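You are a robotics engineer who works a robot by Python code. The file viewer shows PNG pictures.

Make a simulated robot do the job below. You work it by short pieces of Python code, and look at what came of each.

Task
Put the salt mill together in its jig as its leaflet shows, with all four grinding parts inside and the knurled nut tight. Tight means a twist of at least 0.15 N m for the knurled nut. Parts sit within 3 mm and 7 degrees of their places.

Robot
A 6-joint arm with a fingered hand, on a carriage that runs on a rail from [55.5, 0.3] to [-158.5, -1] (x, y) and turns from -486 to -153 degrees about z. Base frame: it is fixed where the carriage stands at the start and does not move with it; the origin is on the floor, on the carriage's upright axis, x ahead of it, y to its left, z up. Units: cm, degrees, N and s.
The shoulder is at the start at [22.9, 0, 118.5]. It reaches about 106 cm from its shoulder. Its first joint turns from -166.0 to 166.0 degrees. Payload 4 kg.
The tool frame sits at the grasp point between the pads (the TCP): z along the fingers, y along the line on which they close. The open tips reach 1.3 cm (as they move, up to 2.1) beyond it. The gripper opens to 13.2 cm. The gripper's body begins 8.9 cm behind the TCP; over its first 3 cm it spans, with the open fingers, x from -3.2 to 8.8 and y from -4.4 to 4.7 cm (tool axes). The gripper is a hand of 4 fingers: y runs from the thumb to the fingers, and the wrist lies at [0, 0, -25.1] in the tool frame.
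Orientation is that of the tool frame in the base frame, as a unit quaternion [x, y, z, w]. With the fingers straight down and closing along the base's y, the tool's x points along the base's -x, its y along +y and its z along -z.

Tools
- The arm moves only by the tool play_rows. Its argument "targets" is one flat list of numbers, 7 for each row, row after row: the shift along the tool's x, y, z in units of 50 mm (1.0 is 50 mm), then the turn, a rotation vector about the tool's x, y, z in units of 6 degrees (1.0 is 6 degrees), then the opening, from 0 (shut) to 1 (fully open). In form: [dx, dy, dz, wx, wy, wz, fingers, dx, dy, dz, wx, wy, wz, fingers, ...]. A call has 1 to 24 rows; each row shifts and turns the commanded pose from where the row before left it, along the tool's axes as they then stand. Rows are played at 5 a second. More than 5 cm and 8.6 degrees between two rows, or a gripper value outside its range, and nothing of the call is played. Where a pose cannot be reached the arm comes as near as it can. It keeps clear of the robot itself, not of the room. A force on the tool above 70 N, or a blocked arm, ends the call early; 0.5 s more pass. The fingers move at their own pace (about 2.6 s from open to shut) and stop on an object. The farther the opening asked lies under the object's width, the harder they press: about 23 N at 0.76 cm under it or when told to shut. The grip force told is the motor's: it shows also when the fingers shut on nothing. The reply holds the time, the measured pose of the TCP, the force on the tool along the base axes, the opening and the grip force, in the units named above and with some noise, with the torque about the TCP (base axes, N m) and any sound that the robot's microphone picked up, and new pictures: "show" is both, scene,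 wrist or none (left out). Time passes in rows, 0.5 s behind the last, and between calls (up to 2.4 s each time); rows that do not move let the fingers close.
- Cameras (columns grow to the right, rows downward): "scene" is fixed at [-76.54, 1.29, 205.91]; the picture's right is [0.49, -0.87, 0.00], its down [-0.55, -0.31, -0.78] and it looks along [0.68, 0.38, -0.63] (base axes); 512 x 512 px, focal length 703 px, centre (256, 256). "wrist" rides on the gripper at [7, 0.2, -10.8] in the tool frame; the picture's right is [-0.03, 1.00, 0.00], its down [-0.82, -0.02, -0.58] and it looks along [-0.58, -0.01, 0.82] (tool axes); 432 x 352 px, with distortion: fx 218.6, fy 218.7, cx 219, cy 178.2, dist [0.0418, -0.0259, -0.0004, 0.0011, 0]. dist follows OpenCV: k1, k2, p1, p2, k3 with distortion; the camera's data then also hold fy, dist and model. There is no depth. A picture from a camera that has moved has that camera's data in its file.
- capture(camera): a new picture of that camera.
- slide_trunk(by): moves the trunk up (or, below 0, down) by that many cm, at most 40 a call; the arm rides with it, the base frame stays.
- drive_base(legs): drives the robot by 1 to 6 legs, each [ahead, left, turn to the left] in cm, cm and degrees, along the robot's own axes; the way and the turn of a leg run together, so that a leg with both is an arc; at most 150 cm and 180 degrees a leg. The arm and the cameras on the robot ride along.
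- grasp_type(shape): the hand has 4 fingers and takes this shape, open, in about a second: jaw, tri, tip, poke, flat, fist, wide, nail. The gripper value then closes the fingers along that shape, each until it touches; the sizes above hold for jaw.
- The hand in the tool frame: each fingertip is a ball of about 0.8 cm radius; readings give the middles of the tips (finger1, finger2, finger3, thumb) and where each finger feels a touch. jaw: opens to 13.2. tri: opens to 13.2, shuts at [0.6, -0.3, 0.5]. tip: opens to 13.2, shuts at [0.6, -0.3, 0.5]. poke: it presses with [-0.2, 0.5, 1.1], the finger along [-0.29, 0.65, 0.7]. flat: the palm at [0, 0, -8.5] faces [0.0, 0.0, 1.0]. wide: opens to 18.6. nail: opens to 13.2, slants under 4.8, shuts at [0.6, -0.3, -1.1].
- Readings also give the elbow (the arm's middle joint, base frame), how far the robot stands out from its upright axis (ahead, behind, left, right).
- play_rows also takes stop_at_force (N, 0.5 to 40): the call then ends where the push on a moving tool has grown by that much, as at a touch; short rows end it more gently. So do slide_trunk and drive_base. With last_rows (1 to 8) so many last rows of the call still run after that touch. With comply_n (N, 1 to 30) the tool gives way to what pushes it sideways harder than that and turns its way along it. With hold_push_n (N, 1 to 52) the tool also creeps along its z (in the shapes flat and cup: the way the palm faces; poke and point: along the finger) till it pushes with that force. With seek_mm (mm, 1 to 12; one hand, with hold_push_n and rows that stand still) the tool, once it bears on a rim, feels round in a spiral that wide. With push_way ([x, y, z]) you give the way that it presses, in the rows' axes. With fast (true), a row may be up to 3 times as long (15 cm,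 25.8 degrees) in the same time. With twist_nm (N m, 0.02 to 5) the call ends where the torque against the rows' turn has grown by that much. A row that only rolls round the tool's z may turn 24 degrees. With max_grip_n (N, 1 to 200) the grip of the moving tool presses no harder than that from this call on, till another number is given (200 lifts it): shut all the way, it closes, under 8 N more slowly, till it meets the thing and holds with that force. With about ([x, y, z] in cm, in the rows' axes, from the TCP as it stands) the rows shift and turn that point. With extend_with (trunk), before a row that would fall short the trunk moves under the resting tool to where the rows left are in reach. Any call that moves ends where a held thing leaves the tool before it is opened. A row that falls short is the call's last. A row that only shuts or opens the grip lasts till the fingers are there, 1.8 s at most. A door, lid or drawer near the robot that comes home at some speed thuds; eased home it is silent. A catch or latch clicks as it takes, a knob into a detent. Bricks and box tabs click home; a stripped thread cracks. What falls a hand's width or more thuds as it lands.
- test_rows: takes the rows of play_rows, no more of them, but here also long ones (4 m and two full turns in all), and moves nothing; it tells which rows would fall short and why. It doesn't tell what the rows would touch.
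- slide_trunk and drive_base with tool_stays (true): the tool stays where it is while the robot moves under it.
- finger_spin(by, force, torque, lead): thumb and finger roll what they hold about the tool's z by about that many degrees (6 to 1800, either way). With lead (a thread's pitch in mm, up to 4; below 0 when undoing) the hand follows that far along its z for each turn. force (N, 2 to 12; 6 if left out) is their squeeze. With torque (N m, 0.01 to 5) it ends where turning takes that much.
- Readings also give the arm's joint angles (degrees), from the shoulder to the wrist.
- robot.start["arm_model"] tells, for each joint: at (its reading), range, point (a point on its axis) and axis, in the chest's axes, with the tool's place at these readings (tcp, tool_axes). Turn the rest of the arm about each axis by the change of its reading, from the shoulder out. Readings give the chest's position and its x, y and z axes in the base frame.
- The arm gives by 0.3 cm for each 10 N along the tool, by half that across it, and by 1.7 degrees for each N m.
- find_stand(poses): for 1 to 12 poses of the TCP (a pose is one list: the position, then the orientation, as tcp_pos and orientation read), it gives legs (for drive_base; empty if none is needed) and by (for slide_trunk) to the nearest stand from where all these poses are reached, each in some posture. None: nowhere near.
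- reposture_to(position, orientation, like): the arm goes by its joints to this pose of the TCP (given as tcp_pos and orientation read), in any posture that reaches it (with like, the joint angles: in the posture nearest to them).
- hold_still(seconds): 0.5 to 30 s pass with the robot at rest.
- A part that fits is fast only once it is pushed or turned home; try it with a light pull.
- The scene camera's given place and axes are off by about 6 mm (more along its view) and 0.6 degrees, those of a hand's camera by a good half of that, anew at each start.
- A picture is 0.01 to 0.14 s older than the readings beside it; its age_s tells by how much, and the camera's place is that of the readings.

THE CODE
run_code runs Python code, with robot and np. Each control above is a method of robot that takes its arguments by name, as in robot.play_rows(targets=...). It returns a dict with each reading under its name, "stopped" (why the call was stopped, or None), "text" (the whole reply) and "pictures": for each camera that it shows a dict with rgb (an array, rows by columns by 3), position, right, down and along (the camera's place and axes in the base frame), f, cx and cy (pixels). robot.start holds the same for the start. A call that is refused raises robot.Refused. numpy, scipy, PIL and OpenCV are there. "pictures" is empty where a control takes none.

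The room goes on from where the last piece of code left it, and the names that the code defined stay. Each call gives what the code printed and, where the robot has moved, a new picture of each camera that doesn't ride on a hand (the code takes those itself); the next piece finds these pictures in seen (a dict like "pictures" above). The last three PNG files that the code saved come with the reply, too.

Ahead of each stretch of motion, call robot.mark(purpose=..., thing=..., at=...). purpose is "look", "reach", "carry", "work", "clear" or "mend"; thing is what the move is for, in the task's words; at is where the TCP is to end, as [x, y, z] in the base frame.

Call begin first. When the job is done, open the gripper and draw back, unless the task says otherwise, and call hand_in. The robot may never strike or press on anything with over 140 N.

Request:
begin()

```text
The code runs in /workdir/runs/start0.
time: 0.0
tcp_pos: [60.06, 44.73, 109.71]
orientation: [0.0, 1.0, -0.001, 0.0]
contact_force: [-0.3, -0.4, -0.5]
torque: [0.05, -0.02, -0.01]
width: 13.19
grasp_force: 0.1
shape: jaw
fingertips: [[1.84, 7.45, 0.48], [-1.77, 7.41, 0.53], [-1.79, -7.44, 0.43], [1.81, -7.42, 0.51]]
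joint angles: [-50.3, 30.4, 0.0, 94.3, 0.0, 55.3, -39.7]
elbow: [38.85, 19.02, 152.82]
trunk travel left (down, up): [-50.0, 12.8]
robot x, y, heading: [-0.17, -0.12, -0.0]
stands out: [78.6, 181.6, 53.0, 23.8]
chest position: [22.95, -0.05, 118.4]
chest axes: [[1.0, 0.0, 0.0], [0.0, 1.0, 0.0], [0.0, 0.0, 1.0]]
at 0 s; pictures: scene
```

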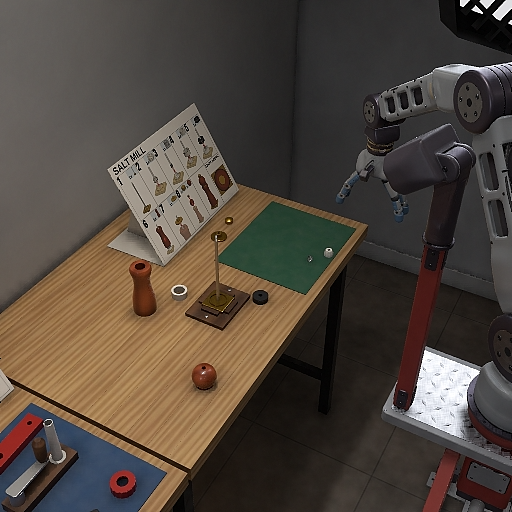

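```python
from PIL import Image
import cv2, json
s=robot.start
print(s.keys())
print(s['arm_model'])
print({k:v for k,v in s['pictures']['scene'].items() if k!='rgb'})
r=robot.capture(camera='wrist')
print(r.keys())
w=r['pictures']['wrist']
print({k:v for k,v in w.items() if k!='rgb'})
Image.fromarray(w['rgb']).resize((864,704),Image.LANCZOS).save('w0.png')
sc=s['pictures']['scene']['rgb']
Image.fromarray(sc).crop((90,90,260,270)).resize((1020,1080),Image.LANCZOS).save('leaf.png')
Image.fromarray(sc).crop((110,190,370,410)).resize((1300,1100),Image.LANCZOS).save('parts.png')
```

```text
dict_keys(['stopped', 'text', 'time', 'tcp_pos', 'orientation', 'contact_force', 'torque', 'width', 'grasp_force', 'shape', 'fingertips', 'joint angles', 'elbow', 'trunk travel left (down, up)', 'robot x, y, heading', 'stands out', 'chest position', 'chest axes', 'pictures', 'arm_model'])
{'at': [-50.3, 30.43, 0.0, 94.28, -0.01, 55.29, -39.7], 'range': [[-164.0, 164.0], [-84.0, 118.0], [0.0, 0.0], [2.0, 147.0], [-164.0, 164.0], [-115.0, 115.0], [-172.0, 172.0]], 'point': [[0.0, 0.0, -16.25], [0.0, 0.0, 0.0], [4.12, 4.96, 10.97], [15.92, 19.18, 34.53], [23.7, 28.54, 30.97], [37.13, 44.71, 16.42], [37.13, 44.71, 9.42]], 'axis': [[0.0, 0.0, -1.0], [-0.7694, 0.6388, 0.0], [0.0, 0.0, 0.0], [-0.7694, 0.6388, 0.0], [0.5251, 0.6325, -0.5694], [-0.7694, 0.6388, -0.0001], [0.0001, 0.0, -1.0]], 'slides': [False, False, False, False, False, False, False], 'tcp': [37.13, 44.71, -8.72], 'tool_axes': [[-1.0, 0.0, -0.0001], [0.0, 1.0, 0.0], [0.0001, 0.0, -1.0]]}
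{'position': array([-76.54,   1.29, 205.91]), 'right': array([ 0.4891, -0.8722,  0.    ]), 'down': array([-0.5505, -0.3087, -0.7757]), 'along': array([ 0.6766,  0.3794, -0.6311]), 'f': 703.4, 'cx': 256.0, 'cy': 256.0, 'age_s': 0.032}
dict_keys(['stopped', 'text', 'taken', 'pictures'])
{'position': array([ 52.92,  44.88, 120.45]), 'right': array([0.0249, 0.9997, 0.001 ]), 'down': array([ 0.8151, -0.0209,  0.5789]), 'along': array([ 0.5787, -0.0137, -0.8155]), 'f': 218.6, 'cx': 219.0, 'cy': 178.2, 'fy': 218.7, 'dist': array([ 0.0418, -0.0259, -0.0004,  0.0011,  0.    ]), 'model': 'radial', 'age_s': 0.033}
at 0 s; pictures: w0.png, leaf.png, parts.png
```

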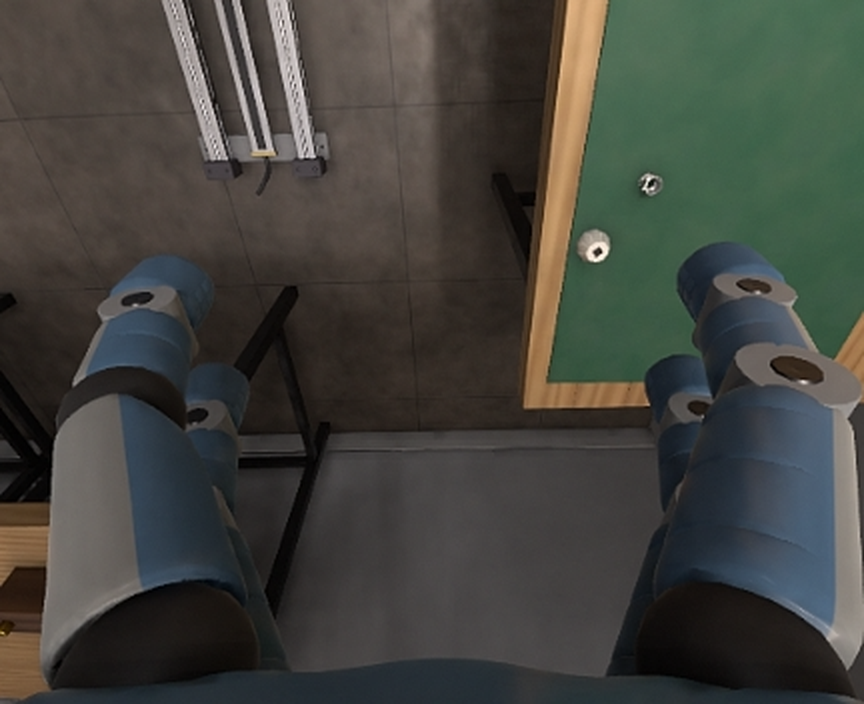

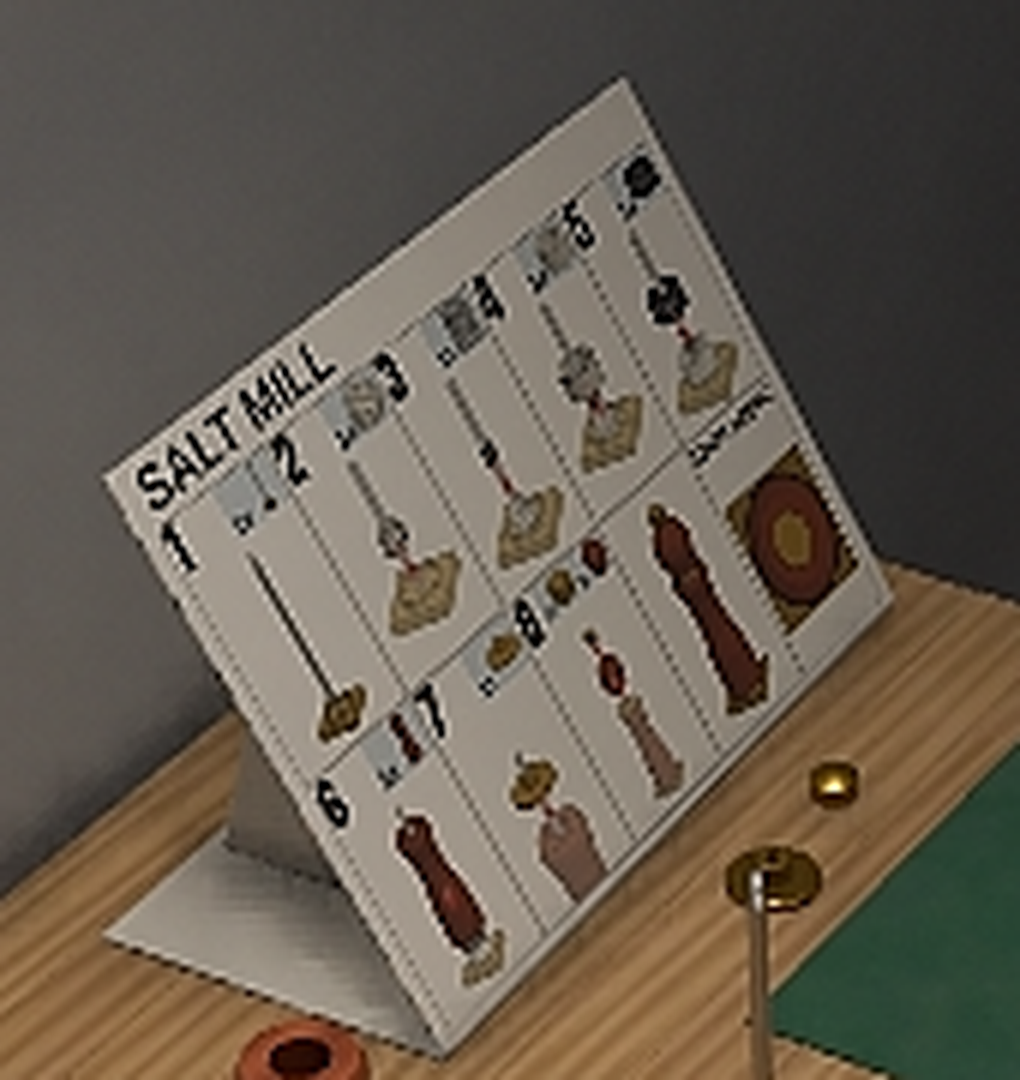

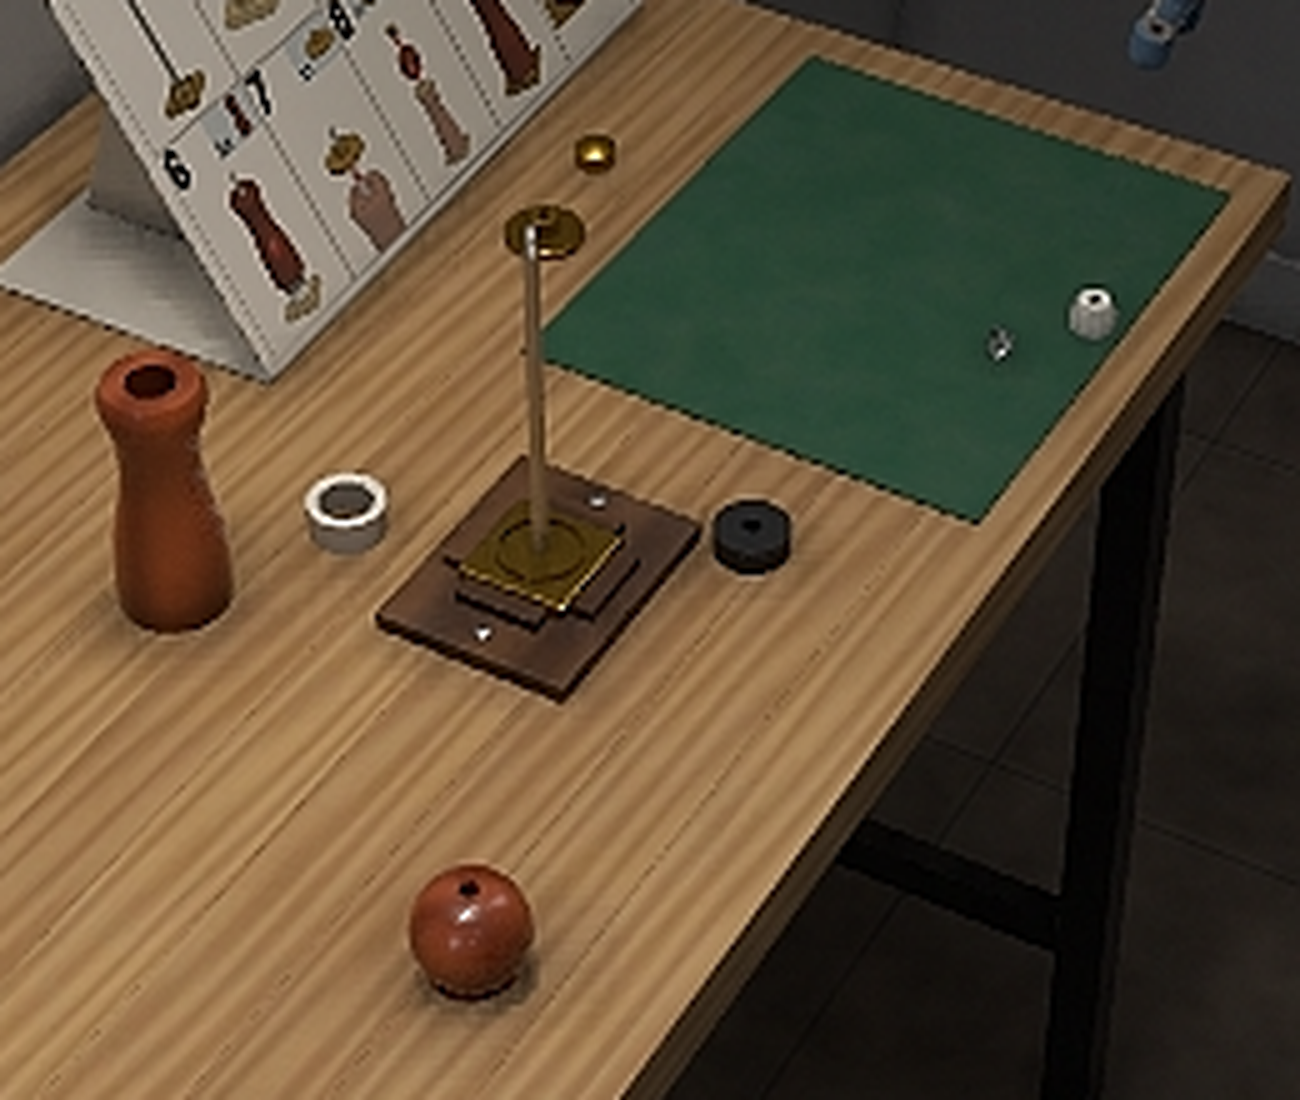

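```python
from scipy.spatial.transform import Rotation as Rot
def avgcap(cam,n=8):
    ims=[];ps=[]
    for i in range(n):
        p=robot.capture(camera=cam)['pictures'][cam]; ims.append(p['rgb'].astype(float)); ps.append(p)
    p=dict(ps[-1]); p['rgb']=np.mean(ims,0)
    for k in ['position','right','down','along']:
        p[k]=np.mean([np.array(q[k]) for q in ps],0)
    return p
def ray(p,u,v):
    if 'dist' in p:
        K=np.array([[p['f'],0,p['cx']],[0,p['fy'],p['cy']],[0,0,1]])
        x,y=cv2.undistortPoints(np.array([[[u,v]]],float),K,np.array(p['dist'],float))[0,0]
    else:
        x,y=(u-p['cx'])/p['f'],(v-p['cy'])/p['f']
    d=np.array(p['along'])+x*np.array(p['right'])+y*np.array(p['down'])
    return np.array(p['position'],float),d/np.linalg.norm(d)
def onz(p,u,v,z):
    o,d=ray(p,u,v); return o+d*(z-o[2])/d[2]
def proj(p,X):
    X=np.atleast_2d(np.array(X,float))-np.array(p['position'])
    c=np.stack([X@np.array(p['right']),X@np.array(p['down']),X@np.array(p['along'])],1)
    x=c[:,0]/c[:,2];y=c[:,1]/c[:,2]
    if 'dist' in p:
        k1,k2,p1,p2,k3=p['dist'];r2=x*x+y*y;f=1+k1*r2+k2*r2**2+k3*r2**3
        x,y=x*f+2*p1*x*y+p2*(r2+2*x*x),y*f+p1*(r2+2*y*y)+2*p2*x*y
    return np.stack([p['cx']+p['f']*x,p['cy']+p.get('fy',p['f'])*y],1).squeeze()
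def tri(rays):
    A=np.zeros((3,3));b=np.zeros(3)
    for o,d in rays:
        M=np.eye(3)-np.outer(d,d);A+=M;b+=M@o
    X=np.linalg.solve(A,b)
    return X,[np.linalg.norm(np.cross(X-o,d)) for o,d in rays]
from PIL import ImageDraw
def crop(p,box,sc,name,grid=10,gain=1.0,pts=None,gamma=1.0):
    a=np.clip(255*(np.clip(p['rgb']*gain,0,255)/255.)**gamma,0,255).astype(np.uint8)
    im=Image.fromarray(a).crop(box).resize(((box[2]-box[0])*sc,(box[3]-box[1])*sc),Image.BICUBIC)
    d=ImageDraw.Draw(im)
    if grid:
        for u in range((box[0]//grid+1)*grid,box[2],grid):
            x=(u-box[0]+.5)*sc; d.line([x,0,x,8],fill=(255,255,0)); d.text((x+2,8),str(u),fill=(255,255,0))
        for v in range((box[1]//grid+1)*grid,box[3],grid):
            y=(v-box[1]+.5)*sc; d.line([0,y,8,y],fill=(255,255,0)); d.text((10,y-4),str(v),fill=(255,255,0))
    if pts is not None:
        for u,v in np.atleast_2d(pts):
            x=(u-box[0]+.5)*sc;y=(v-box[1]+.5)*sc
            d.ellipse([x-1.5,y-1.5,x+1.5,y+1.5],fill=(0,255,255))
    if name: im.save(name)
    return im
S0=avgcap('scene',16); W0=avgcap('wrist',16)
np.set_printoptions(precision=2,suppress=True)
print(robot.capture(camera='wrist')['text'])
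# scene pix from the crop
def sp(x,y): return (110+x/5-.5,190+y/5-.5)
def wp(x,y): return (x/2-.5,y/2-.5)
for n,a,b in [('cone',sp(1095,299),wp(598,252)),('spring',sp(1000,345),wp(650,184)),('matcorner',sp(1230,196),wp(548,382)),('tablecorner',sp(1290,177),wp(524,408))]:
    print(n,tri([ray(S0,*a),ray(W0,*b)]))
crop(W0,(270,70,350,150),12,'a.png')
crop(S0,(295,235,345,275),20,'b.png',grid=5)
# rectify leaflet
src=np.float32([[90+105/6,90+480/6],[90+625/6,90+75/6],[90+893/6,90+600/6],[90+445/6,90+1055/6]])-.5
M=cv2.getPerspectiveTransform(src,np.float32([[0,0],[1400,0],[1400,1000],[0,1000]]))
Image.fromarray(cv2.warpPerspective(np.clip(S0['rgb']*1.3,0,255).astype(np.uint8),M,(1400,1000),flags=cv2.INTER_LANCZOS4)).save('leaf.png')
```

```text
taken
cone (array([68.69, 59.15, 82.18]), [np.float64(0.14144965290005235), np.float64(0.14144965290004274)])
spring (array([63.07, 62.45, 81.59]), [np.float64(0.024284171062305182), np.float64(0.024284171062308322)])
matcorner (array([87.29, 58.07, 77.65]), [np.float64(0.4317798094639043), np.float64(0.43177980946389655)])
tablecorner (array([91.58, 55.66, 77.34]), [np.float64(0.6383661355944542), np.float64(0.6383661355944655)])
at 0 s; pictures: a.png, b.png, leaf.png
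```

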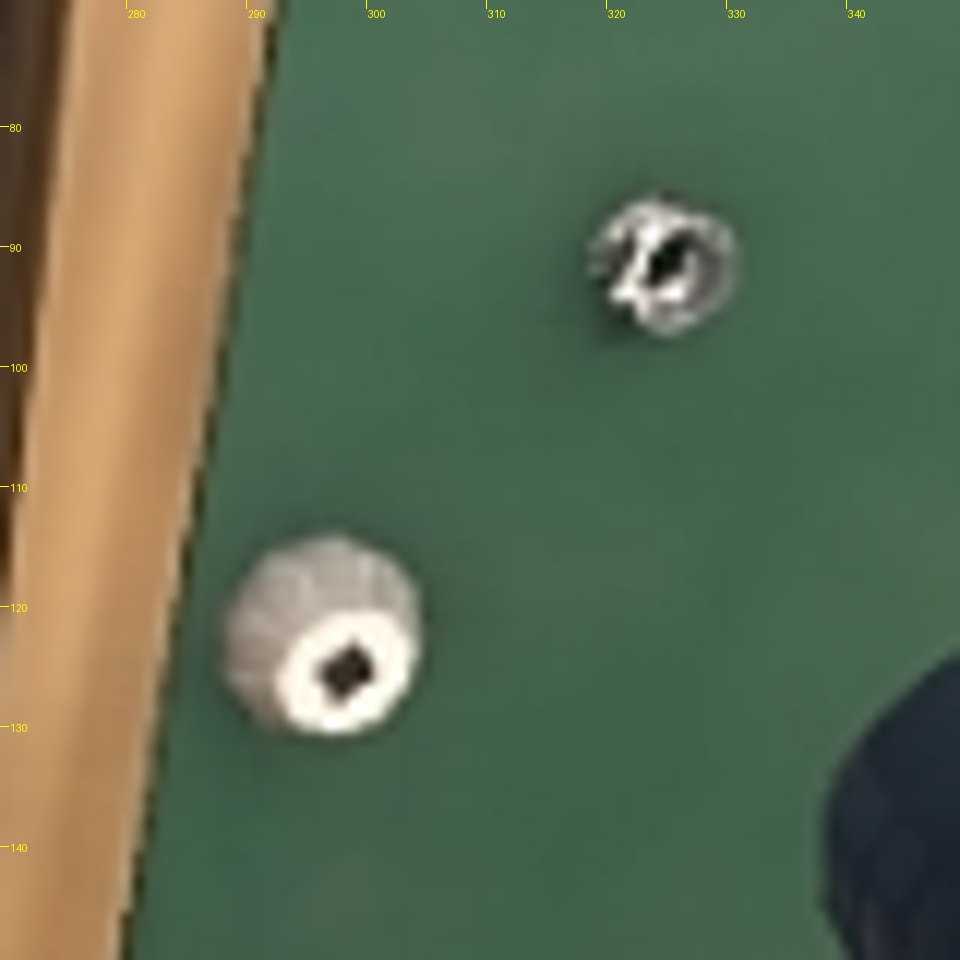

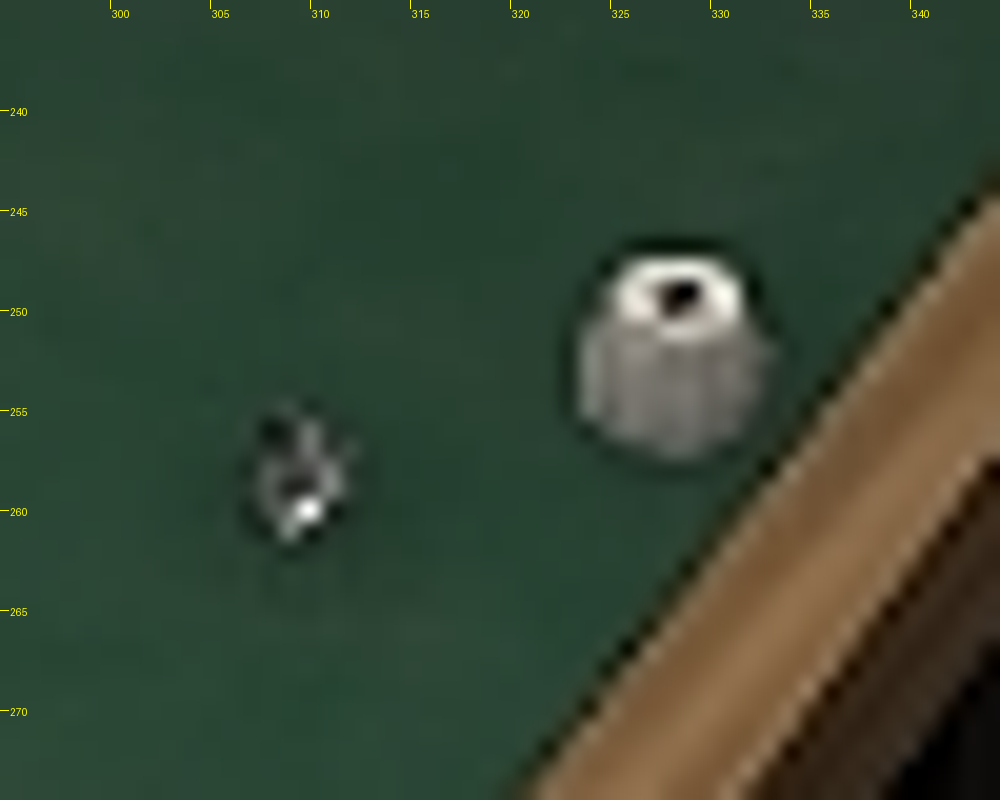

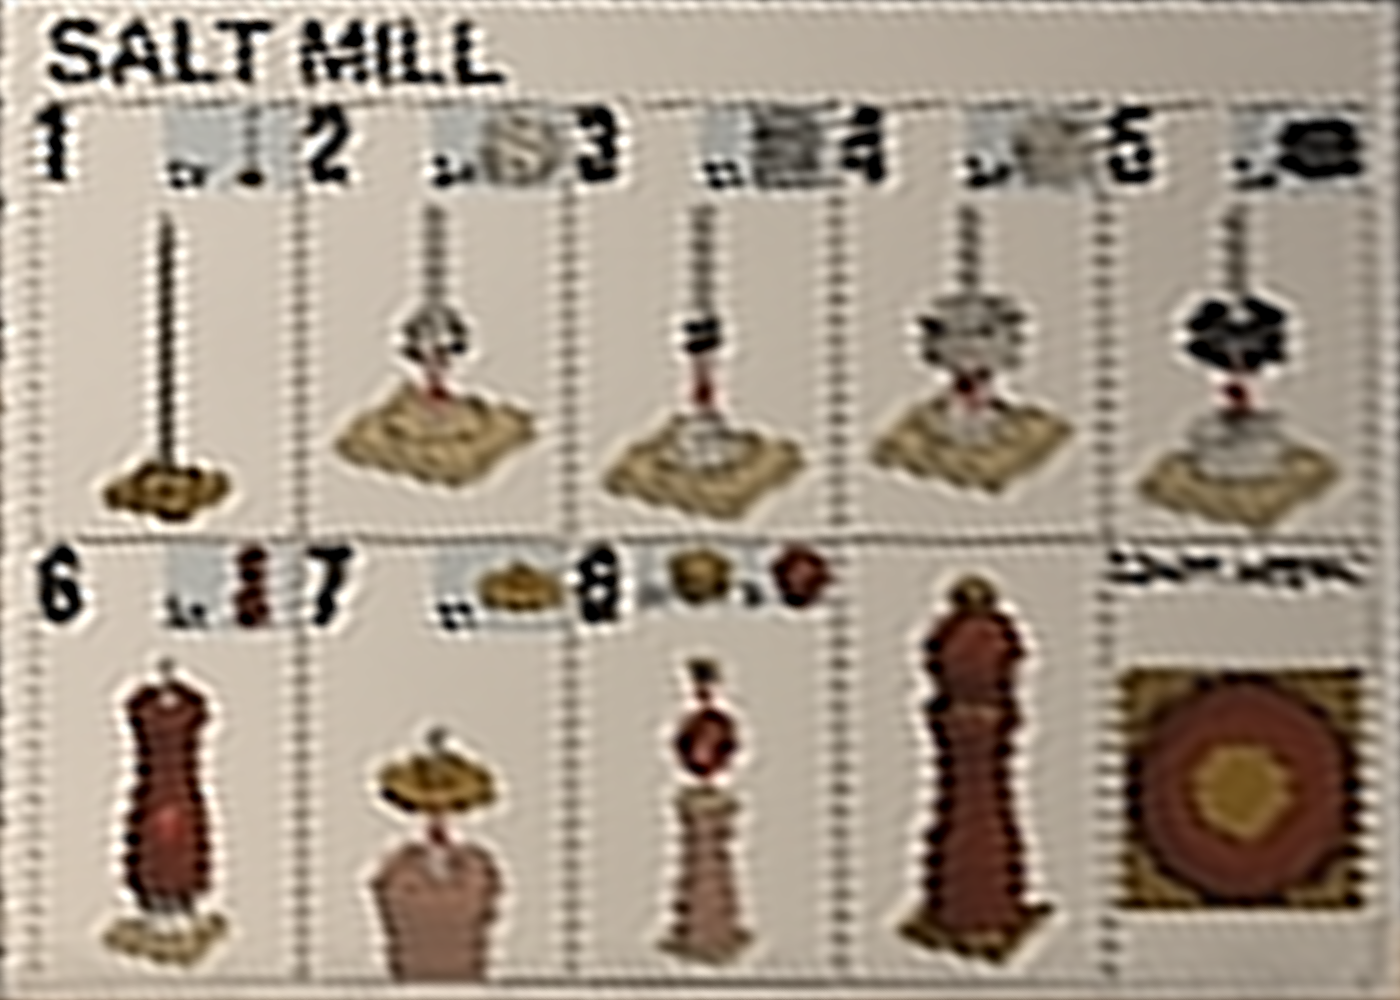

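```python
zt=79
for n,(x,y),h in [('cone',(1093,322),0),('spring',(1000,352),0),('shaftbase',(541,548),2.5),('ring',(347,525),0),('black',(752,548),0),('body',(173,592),0),('head',(472,930),3),('disc',(545,234),0.3),('nut',(595,158),0.5),
  ('jig1',(523,457),1.2),('jig2',(701,523),1.2),('jig3',(563,690),1.2),('jig4',(377,615),1.2),('pl1',(457,568),2.5),('pl2',(563,610),2.5),('pl3',(624,540),2.5),('leafL',(270,380),0),('leafR',(645,0),0),('mat1',(812,57),0),('mat2',(1230,196),0),('mat3',(978,523),0),('mat4',(520,350),0)]:
    print(n,onz(S0,*sp(x,y),zt+h))
def height(p,u,v,xy):
    o,d=ray(p,u,v); t=((np.array(xy[:2])-o[:2])@d[:2])/(d[:2]@d[:2]); return o+t*d
b=onz(S0,*sp(541,548),zt+2.5)
print('shaft top',height(S0,*sp(531,230),b))
print('body top',height(S0,*sp(150,380),onz(S0,*sp(173,592),zt)))
crop(S0,(165,270,275,335),12,'a.png',gain=1.3)
crop(S0,(200,210,245,255),20,'b.png',grid=5,gain=1.3)
crop(S0,(120,250,170,325),12,'c.png',grid=5,gain=1.3)
```

```text
cone [70.47 60.01 79.  ]
spring [65.42 63.48 79.  ]
shaftbase [36.43 76.08 81.5 ]
ring [35.16 87.61 79.  ]
black [44.19 67.8  79.  ]
body [26.37 92.62 79.  ]
head [12.28 64.89 82.  ]
disc [61.82 91.58 79.3 ]
nut [69.53 92.76 79.5 ]
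jig1 [43.33 81.54 80.2 ]
jig2 [43.43 70.48 80.2 ]
jig3 [29.18 70.36 80.2 ]
jig4 [29.14 81.56 80.2 ]
pl1 [33.   79.07 81.5 ]
pl2 [33.01 72.65 81.5 ]
pl3 [39.08 72.62 81.5 ]
leafL [43.1 98.2 79. ]
leafR [86.48 99.19 79.  ]
mat1 [86.07 86.71 79.  ]
mat2 [85.46 57.88 79.  ]
mat3 [51.84 58.19 79.  ]
mat4 [52.24 87.35 79.  ]
shaft top [ 36.56  75.89 102.36]
body top [26.57 92.4  93.43]
at 0 s; pictures: a.png, b.png, c.png
```

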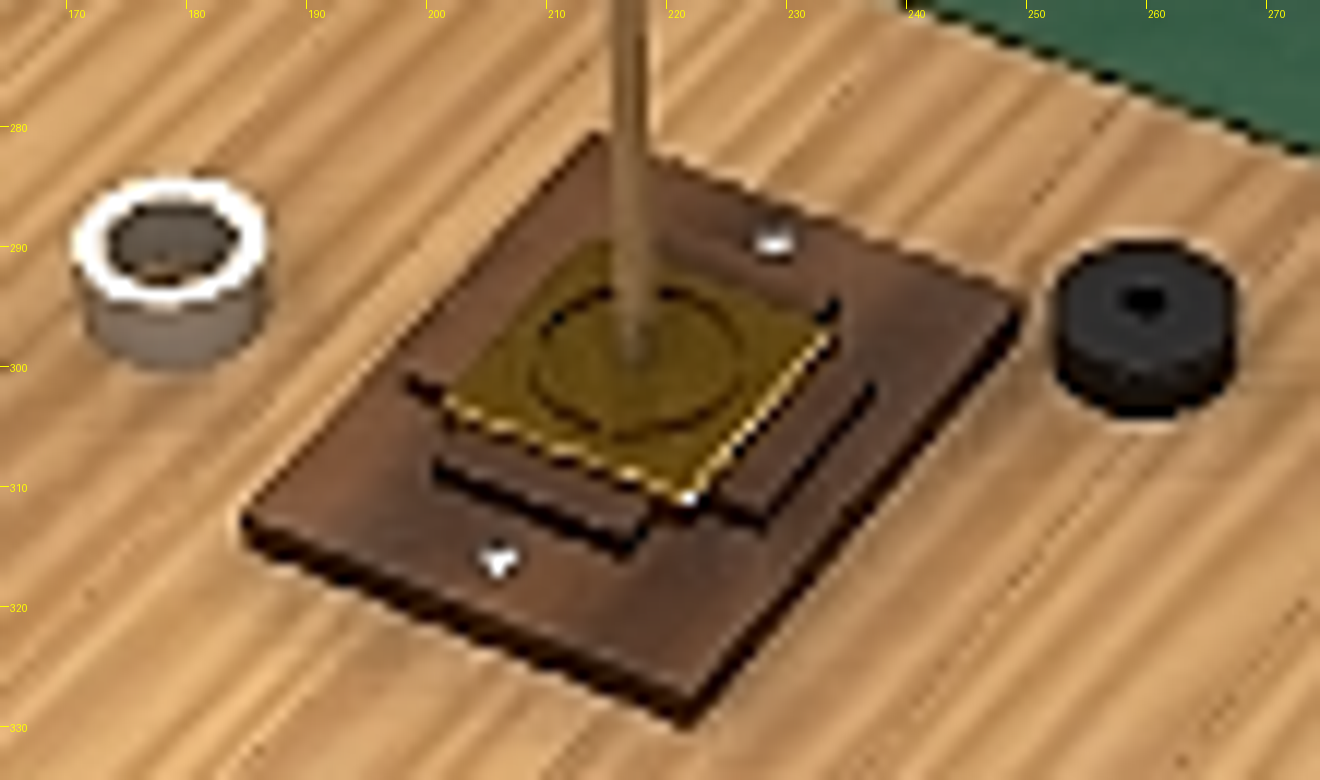

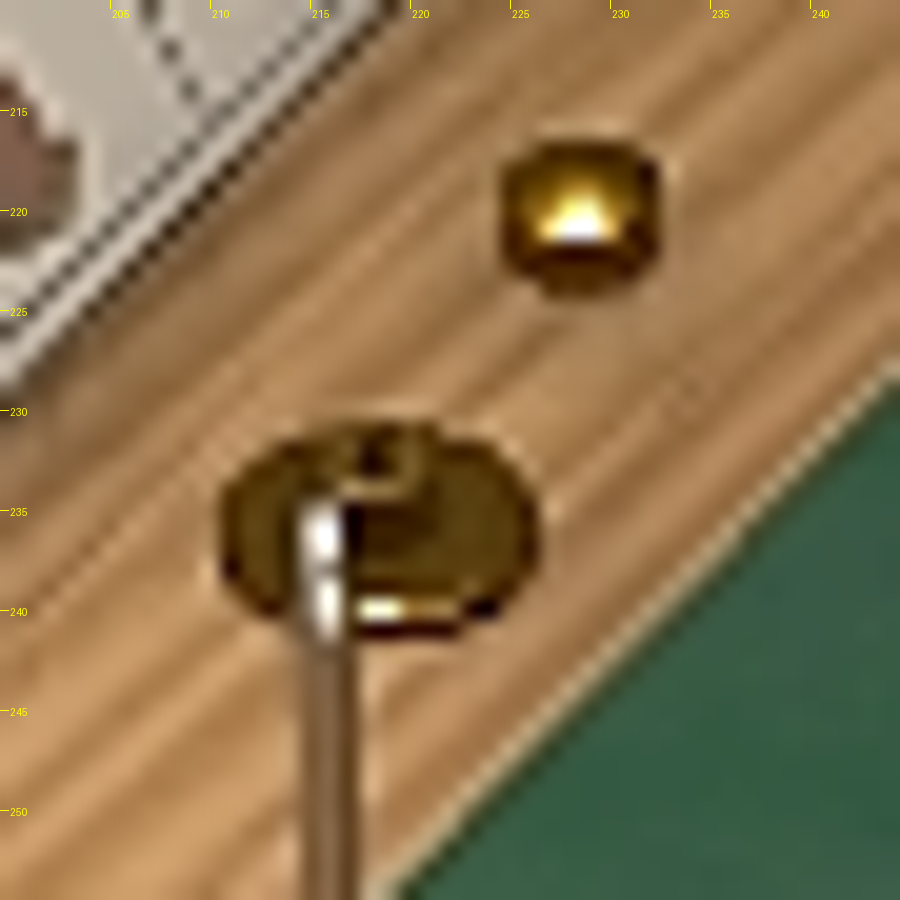

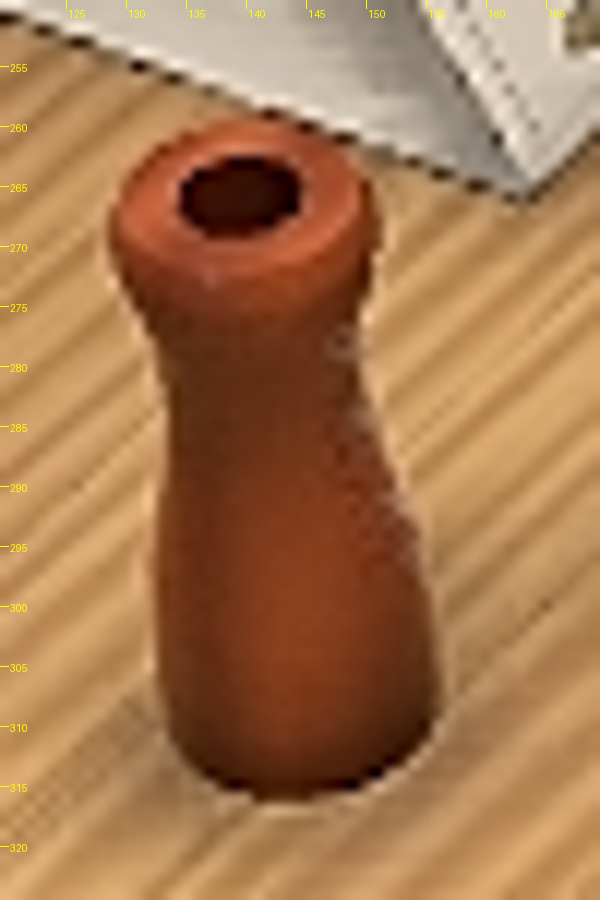

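```python
def Rtool(az,tilt):
    # fingers point down, leaned by tilt toward azimuth az; camera side (tool +x) is behind/below
    a=np.radians(az);t=np.radians(tilt)
    h=np.array([np.cos(a),np.sin(a),0]);
    z=h*np.sin(t)+np.array([0,0,-1])*np.cos(t)
    y=np.array([-np.sin(a),np.cos(a),0]); x=np.cross(y,z)
    return np.stack([x,y,z],1)
def pose(p,R): return list(map(float,p))+list(map(float,Rot.from_matrix(R).as_quat()))
P=[pose([69.5,59.5,81],Rtool(60,30)),pose([36.4,76,106],Rtool(90,30)),pose([36.4,76,83],Rtool(90,30)),pose([35,87.6,81],Rtool(90,30)),
   pose([26,92.6,90],Rtool(100,45)),pose([36.4,76,118],Rtool(90,45)),pose([62,91.6,81],Rtool(70,0)),pose([69.5,92.8,81],Rtool(70,0)),pose([12,65,82],Rtool(120,0)),pose([36.4,76,106],Rtool(90,0))]
print(robot.find_stand(poses=P)['text'])
crop(S0,(320,0,512,512),3,'a.png',grid=20,gain=1.5)
for i in range(4):
    p=robot.capture(camera='wrist')['pictures']['wrist']; print(p['position'],p['along']*100,p['age_s'])
```

```text
legs: [[23.21, 0.15, 0.0], [0.0, 0.0, 60.0]]
by: -20.0
[ 52.92  44.88 120.45] [ 57.87  -1.37 -81.55] 0.033
[ 52.92  44.88 120.45] [ 57.87  -1.37 -81.55] 0.033
[ 52.92  44.88 120.45] [ 57.87  -1.37 -81.55] 0.033
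[ 52.92  44.88 120.45] [ 57.87  -1.37 -81.55] 0.033
at 0 s; pictures: scene, a.png
```

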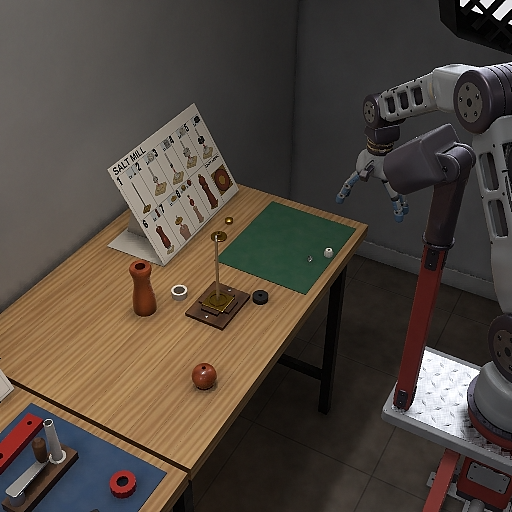

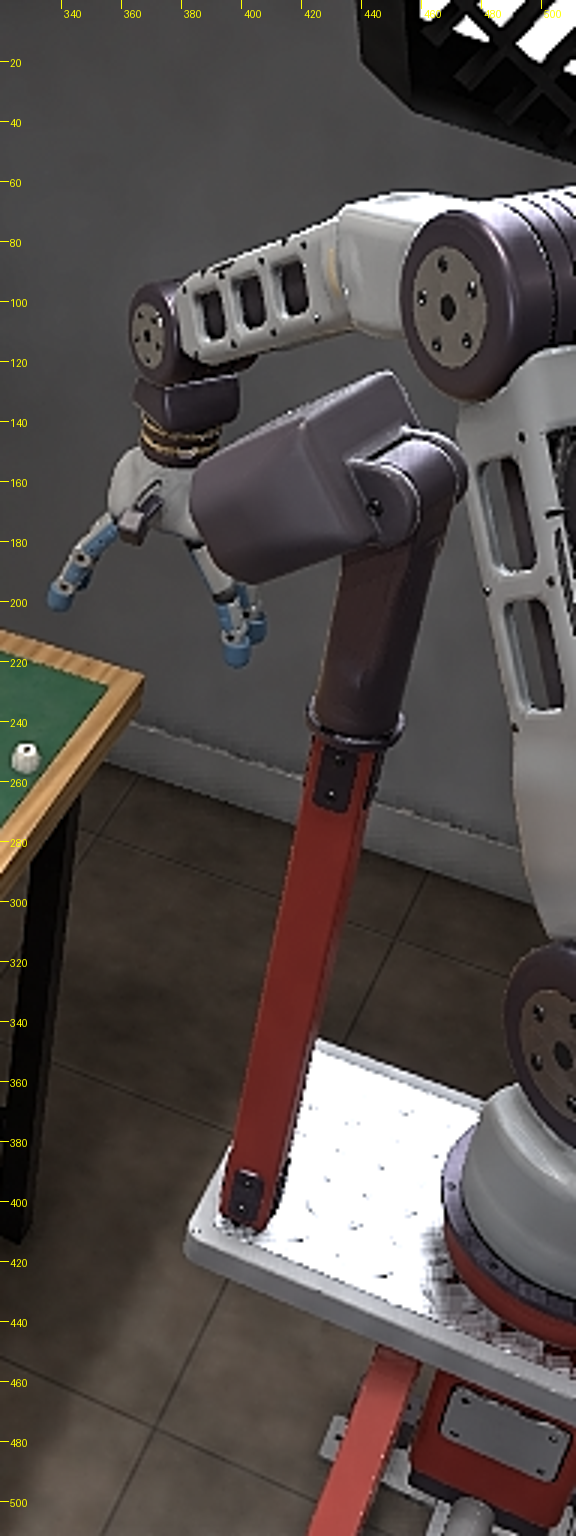

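```python
AM=robot.start['arm_model']
def fk(q,chest,head):
    T=np.eye(4)
    pts=[]
    for i in range(7):
        a=np.array(AM['axis'][i]);p=np.array(AM['point'][i])
        pts.append((T@np.r_[p,1])[:3])
        if np.linalg.norm(a)<.5: continue
        R=Rot.from_rotvec(a/np.linalg.norm(a)*np.radians(q[i]-AM['at'][i])).as_matrix()
        E=np.eye(4);E[:3,:3]=R;E[:3,3]=p-R@p;T=T@E
    C=Rot.from_euler('z',head,degrees=True).as_matrix()
    pos=C@(T@np.r_[AM['tcp'],1])[:3]+chest
    R=C@T[:3,:3]@np.array(AM['tool_axes']).T
    return pos,R,[C@p+chest for p in pts]
from scipy.optimize import least_squares
def ik(p,R,chest,head,q0):
    idx=[0,1,3,4,5,6]
    def f(x):
        q=np.zeros(7);q[idx]=x;a,B,_=fk(q,chest,head)
        return np.r_[a-p,20*Rot.from_matrix(B@R.T).as_rotvec()]
    r=least_squares(f,np.array(q0,float)[idx]);q=np.zeros(7);q[idx]=r.x
    return q,np.linalg.norm(r.fun)
for cx,hd in [(40,85)]:
    ch=np.array([cx+22.9*np.cos(np.radians(hd)),22.9*np.sin(np.radians(hd)),118.5])
    for p in P+[pose([60,44.7,109.7],Rtool(0,0))]:
        q,e=ik(np.array(p[:3]),Rot.from_quat(p[3:]).as_matrix(),ch,hd,[0,30,0,94,0,55,0]);print(p[:3],q,round(e,2))
c=[onz(W0,270+x/12-.5,70+y/12-.5,82) for x,y in [(355,641),(374,675),(337,702),(320,670)]]
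for i in range(4):
    d=c[(i+1)%4]-c[i];print(np.linalg.norm(d),np.degrees(np.arctan2(d[1],d[0]))%90)
```

```text
[69.5, 59.5, 81.0] [ 34.42  53.57   0.   137.2   -7.23 -40.65 -92.69] 0.0
[36.4, 76.0, 106.0] [-12.84  18.79   0.   128.77 -55.63   4.74 -27.66] 0.0
[36.4, 76.0, 83.0] [-12.86  50.84   0.   126.73   8.47 -27.6  -90.71] 0.0
[35.0, 87.6, 81.0] [-12.64  57.91   0.   105.4   16.38 -13.62 -99.32] 0.0
[26.0, 92.6, 90.0] [-18.88  52.48   0.   105.55   6.99 -23.12 -93.69] 0.0
[36.4, 76.0, 118.0] [ -13.97    4.36    0.    132.49 -103.27    6.51   19.72] 0.0
[62.0, 91.6, 81.0] [ 11.21  70.68   0.    62.14  -0.    47.18 -86.21] 0.0
[69.5, 92.8, 81.0] [ 16.45  76.48   0.    48.71  -0.    54.82 -91.45] 0.0
[12.0, 65.0, 82.0] [-40.42  52.     0.   109.24   0.    18.76 -84.58] 0.0
[36.4, 76.0, 106.0] [-11.01  27.97   0.   105.46  -0.    46.58 -83.99] 0.0
[60.0, 44.7, 109.7] [ 34.43  -3.9    0.   143.92  -0.    39.98 -39.43] 0.0
0.6741458478102941 35.382075587313
0.635272513506258 41.09559336556625
0.6315569268100094 33.99209660906652
0.6258419561982347 45.13513891087106
at 0 s; pictures: none, as the robot has not moved
```

```python
def ikpath(poses,ch,hd,q0,n=8):
    out=[];q=np.array(q0,float);p0,R0,_=fk(q,ch,hd)
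    for p,R in poses:
        qs=[]
        for s in np.linspace(0,1,n+1)[1:]:
            Rs=(Rot.from_rotvec(s*Rot.from_matrix(R@R0.T).as_rotvec())).as_matrix()@R0
            q,e=ik(p0+(np.array(p)-p0)*s,Rs,ch,hd,q);qs.append(q)
        qs=np.array(qs);print(np.array(p),q.round(0),'err',round(e,2),'min|q5|',np.abs(qs[:,5]).min().round(0))
        p0,R0=np.array(p,float),R
for cx,hd,z in [(42,85,91)]:
    ch=np.array([cx+22.9*np.cos(np.radians(hd)),22.9*np.sin(np.radians(hd)),z])
    q0,e=ik(np.array([60,44.7,109.7]),Rtool(0,0),ch,hd,[34,0,0,120,0,55,-40]);print(q0)
    for azp,azq in [(129,90),(110,71),(39,90),(10,61),(20,71)]:
        print(azp,azq)
        ikpath([([69.5,59.5,92],Rtool(azp,34)),([69.5,59.5,81],Rtool(azp,34)),([36.4,76,106],Rtool(azq,34)),([36.4,76,83],Rtool(azq,34))],ch,hd,q0)
for z in (85,90,95): print(onz(S0,383,410,z),onz(S0,425,347,z))
```

```text
[ 31.16 -19.81   0.   111.97  -0.01  87.85 -36.17]
129 90
[69.5 59.5 92. ] [  48.    9.    0.  118.   40.   61. -204.] err 0.0 min|q5| 57.0
[69.5 59.5 81. ] [  48.   19.    0.  125.   48.   49. -219.] err 0.0 min|q5| 49.0
[ 36.4  76.  106. ] [-16.  -2.   0. 108.  -9.  41. -74.] err 0.0 min|q5| 32.0
[36.4 76.  83. ] [-16.  14.   0. 129. -58.   7. -23.] err 0.0 min|q5| 7.0
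110 71
[69.5 59.5 92. ] [  47.    3.    0.  125.   44.   49. -191.] err 0.0 min|q5| 48.0
[69.5 59.5 81. ] [  47.   14.    0.  132.   60.   38. -212.] err 0.0 min|q5| 38.0
[ 36.4  76.  106. ] [-22.   1.   0. 105. -26.  48. -41.] err 0.0 min|q5| 22.0
[36.4 76.  83. ] [-22.  15.   0. 126. -64.  21.   3.] err 0.0 min|q5| 21.0
39 90
[69.5 59.5 92. ] [ 23.  -6.   0. 135. -35.  23. -37.] err 0.0 min|q5| 23.0
[69.5 59.5 81. ] [ 23.   7.   0. 143. -99.  13.  29.] err 0.0 min|q5| 13.0
[ 36.4  76.  106. ] [-16.  -2.   0. 108.  -9.  41. -74.] err 0.0 min|q5| 13.0
[36.4 76.  83. ] [-16.  14.   0. 129. -58.   7. -23.] err 0.0 min|q5| 7.0
10 61
[69.5 59.5 92. ] [ 14.   1.   0. 128. -46.  43.   3.] err 0.0 min|q5| 43.0
[69.5 59.5 81. ] [ 14.  12.   0. 136. -67.  32.  29.] err 0.0 min|q5| 32.0
[ 36.4  76.  106. ] [-24.   3.   0. 103. -31.  54. -28.] err 0.0 min|q5| 34.0
[36.4 76.  83. ] [-24.  17.   0. 123. -60.  29.  10.] err 0.0 min|q5| 29.0
20 71
[69.5 59.5 92. ] [ 16.  -2.   0. 131. -46.  36.  -7.] err 0.0 min|q5| 36.0
[69.5 59.5 81. ] [ 16.  10.   0. 139. -75.  26.  27.] err 0.0 min|q5| 26.0
[ 36.4  76.  106. ] [-22.   1.   0. 105. -26.  48. -41.] err 0.0 min|q5| 28.0
[36.4 76.  83. ] [-22.  15.   0. 126. -64.  21.   3.] err 0.0 min|q5| 21.0
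[20.74 24.59 85.  ] [42.95 22.76 85.  ]
[16.71 23.63 90.  ] [38.01 21.88 90.  ]
[12.69 22.66 95.  ] [33.07 20.99 95.  ]
at 0 s; pictures: none, as the robot has not moved
```

```python
last=None
def show(r,keys=('tcp_pos','orientation','contact_force','torque','width','grasp_force','fingertips','joint angles')):
    global last
    last=r
    print(r['text'])
robot.mark(purpose='reach',thing='grinding cone',at=[69.5,59.5,81])
r=robot.grasp_type(shape='tip');show(r)
Wt=avgcap('wrist',2);crop(Wt,(0,0,432,352),2,'a.png',grid=0)
a=np.radians(80-0.35)
r=robot.drive_base(legs=[[0,0,80],[42*np.cos(a),-42*np.sin(a),0]],tool_stays=True);show(r)
```

```text
time: 0.9
tcp_pos: [60.06, 44.73, 109.7]
orientation: [0.0, 1.0, -0.001, 0.0]
contact_force: [-0.1, 0.2, 0.4]
torque: [0.03, 0.0, 0.01]
width: 13.19
grasp_force: 0.1
shape: tip
fingertips: [[1.84, 7.45, 0.48], [-1.77, 7.41, 0.53], [-1.79, -7.44, 0.43], [1.81, -7.42, 0.51]]
joint angles: [-50.3, 30.4, 0.0, 94.3, 0.0, 55.3, -39.7]
elbow: [38.85, 19.02, 152.82]
trunk travel left (down, up): [-50.0, 12.8]
robot x, y, heading: [-0.17, -0.12, -0.0]
stands out: [78.6, 181.6, 53.0, 23.7]
chest position: [22.95, -0.05, 118.39]
chest axes: [[1.0, 0.0, 0.0], [0.0, 1.0, 0.0], [0.0, 0.0, 1.0]]
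time: 20.2
tcp_pos: [60.15, 44.76, 109.73]
orientation: [0.002, 1.0, 0.001, 0.0]
contact_force: [-0.2, 0.1, -0.7]
torque: [-0.03, 0.01, 0.01]
width: 13.19
grasp_force: 0.0
shape: tip
fingertips: [[1.84, 7.45, 0.48], [-1.77, 7.41, 0.53], [-1.79, -7.44, 0.43], [1.81, -7.42, 0.51]]
joint angles: [29.6, -3.8, 0.0, 143.6, 0.2, 40.2, -40.0]
elbow: [42.53, 23.81, 161.1]
trunk travel left (down, up): [-50.0, 12.8]
robot x, y, heading: [37.72, 0.29, 79.5]
stands out: [56.4, 53.9, 217.8, 42.5]
chest position: [41.85, 22.74, 118.6]
chest axes: [[0.1813, 0.9834, -0.0001], [-0.9834, 0.1813, 0.0], [0.0, 0.0001, 1.0]]
cut short: leg 2
at 20 s; pictures: scene, a.png
```

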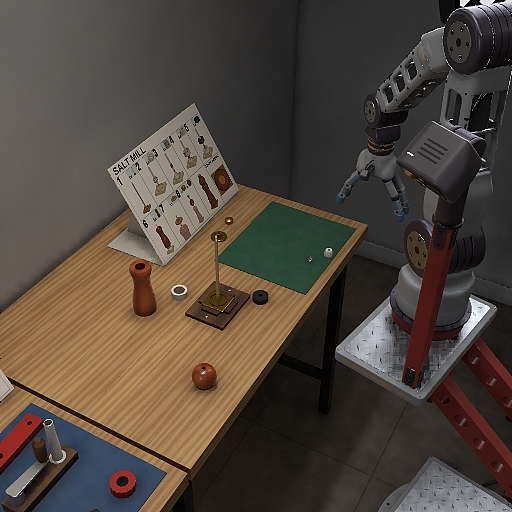

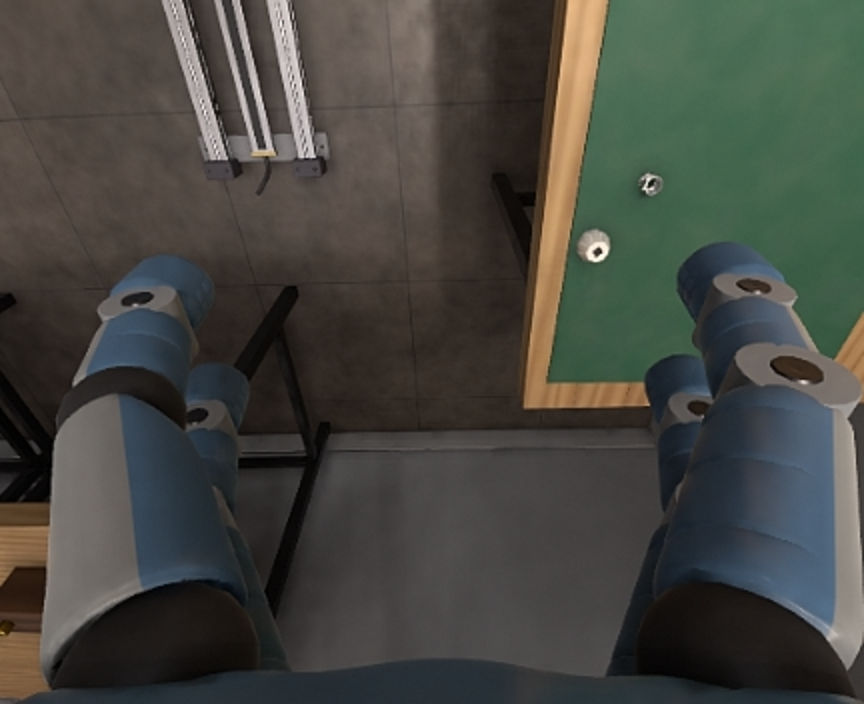

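```python
r=robot.slide_trunk(by=-10);show(r)
W1=avgcap('wrist',6)
if r['chest position'][1]<25:
    r=robot.slide_trunk(by=-17,tool_stays=True);show(r)
W2=avgcap('wrist',8);crop(W2,(0,0,432,352),2,'a.png',grid=0)
```

```text
time: 22.0
tcp_pos: [60.48, 47.49, 99.77]
orientation: [0.002, 1.0, 0.001, 0.0]
contact_force: [-0.1, 0.0, 0.6]
torque: [-0.03, -0.02, -0.01]
width: 13.19
grasp_force: 0.1
shape: tip
fingertips: [[1.84, 7.45, 0.48], [-1.77, 7.41, 0.53], [-1.79, -7.44, 0.43], [1.81, -7.42, 0.51]]
joint angles: [32.5, -7.1, 0.0, 146.7, 0.2, 40.4, -42.9]
elbow: [41.95, 27.32, 151.19]
trunk travel left (down, up): [-40.0, 22.8]
robot x, y, heading: [37.72, 0.29, 79.5]
stands out: [59.1, 53.9, 217.8, 42.5]
chest position: [42.79, 28.27, 108.2]
chest axes: [[0.1813, 0.9834, -0.0001], [-0.9834, 0.1813, 0.0], [0.0, 0.0001, 1.0]]
the hand was carried 2.8 cm aside
at 22 s; pictures: scene, a.png
```

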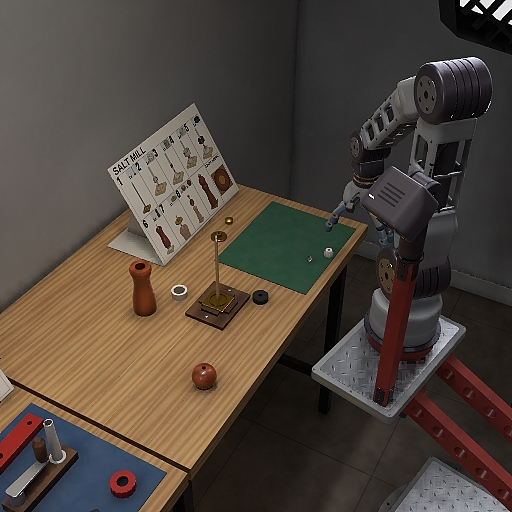

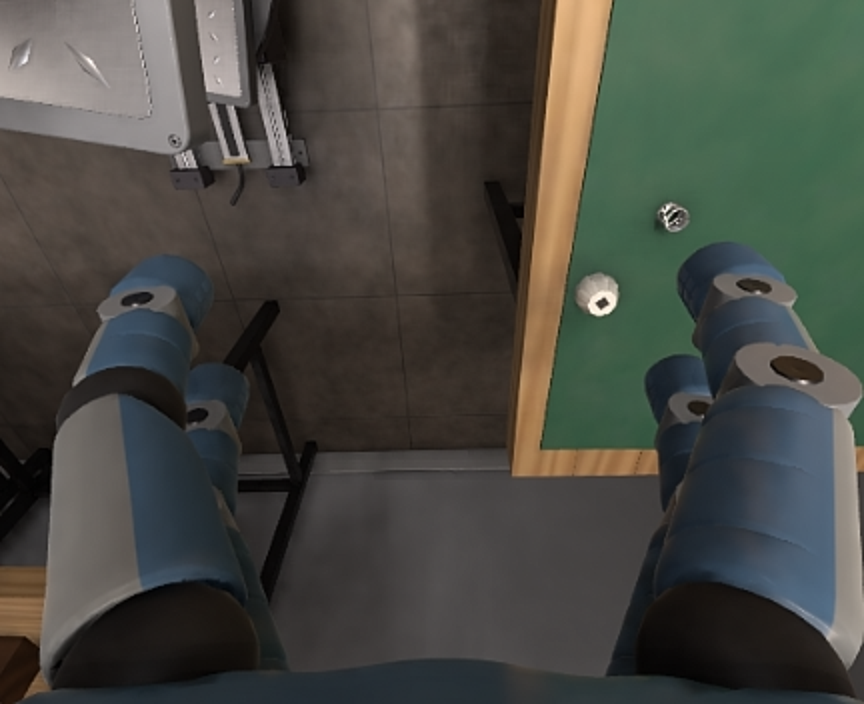

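```python
ch=np.array(last['chest position']);hd=79.5;q0=np.array(last['joint angles'])
print(fk(q0,ch,hd)[0],last['tcp_pos'])
for azp,azq in [(10,61),(-6,45),(-21,30)]:
    print(azp,azq)
    ikpath([([66,60,92],Rtool(azp,34)),([69.5,59.5,81],Rtool(azp,34)),([69.5,59.5,95],Rtool(azp,34)),([45,72,107],Rtool(azq,34)),([36.4,76,106],Rtool(azq,34)),([36.4,76,83],Rtool(azq,34))],ch,hd,q0)
crop(W2,(280,95,350,170),14,'a.png',grid=5)
print(tri([ray(W0,270+347/12-.5,70+671/12-.5),ray(W2,*wp(602,303))]))
print(tri([ray(W0,*wp(548,382)),ray(W2,*wp(541,449))]))
```

```text
[60.59 47.43 99.6 ] [60.48, 47.49, 99.77]
10 61
[66 60 92] [  7.  17.   0. 146. -91.  30.  59.] err 0.0 min|q5| 23.0
[69.5 59.5 81. ] [  14.   37.    0.  145. -126.   35.   93.] err 0.0 min|q5| 30.0
[69.5 59.5 95. ] [ 14.  12.   0. 144. -85.  28.  45.] err 0.0 min|q5| 28.0
[ 45  72 107] [-19.  -3.   0. 137. -49.  27. -12.] err 0.0 min|q5| 27.0
[ 36.4  76.  106. ] [-31.   5.   0. 129. -51.  33.  -0.] err 0.0 min|q5| 28.0
[36.4 76.  83. ] [ -31.   36.    0.  135. -118.   29.   76.] err 0.0 min|q5| 25.0
-6 45
[66 60 92] [  5.  19.   0. 141. -71.  36.  55.] err 0.0 min|q5| 28.0
[69.5 59.5 81. ] [  11.   38.    0.  139. -101.   33.   85.] err 0.0 min|q5| 33.0
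[69.5 59.5 95. ] [ 11.  15.   0. 139. -67.  36.  44.] err 0.0 min|q5| 33.0
[ 45  72 107] [-23.   1.   0. 132. -50.  38.   5.] err 0.0 min|q5| 36.0
[ 36.4  76.  106. ] [-34.   9.   0. 123. -48.  44.  13.] err 0.0 min|q5| 39.0
[36.4 76.  83. ] [-34.  37.   0. 130. -92.  31.  66.] err 0.0 min|q5| 31.0
-21 30
[66 60 92] [  5.  22.   0. 135. -56.  42.  55.] err 0.0 min|q5| 32.0
[69.5 59.5 81. ] [ 10.  39.   0. 133. -79.  35.  77.] err 0.0 min|q5| 35.0
[69.5 59.5 95. ] [ 10.  19.   0. 133. -55.  43.  46.] err 0.0 min|q5| 35.0
[ 45  72 107] [-26.   5.   0. 127. -46.  48.  17.] err 0.0 min|q5| 44.0
[ 36.4  76.  106. ] [-35.  13.   0. 118. -43.  54.  22.] err 0.0 min|q5| 49.0
[36.4 76.  83. ] [-35.  39.   0. 124. -71.  36.  60.] err 0.0 min|q5| 36.0
(array([66.99, 57.46, 86.28]), [np.float64(0.015689419284428085), np.float64(0.015689419284449016)])
(array([81.71, 55.53, 84.71]), [np.float64(0.016385602049170986), np.float64(0.016385602049167718)])
at 22 s; pictures: a.png
```

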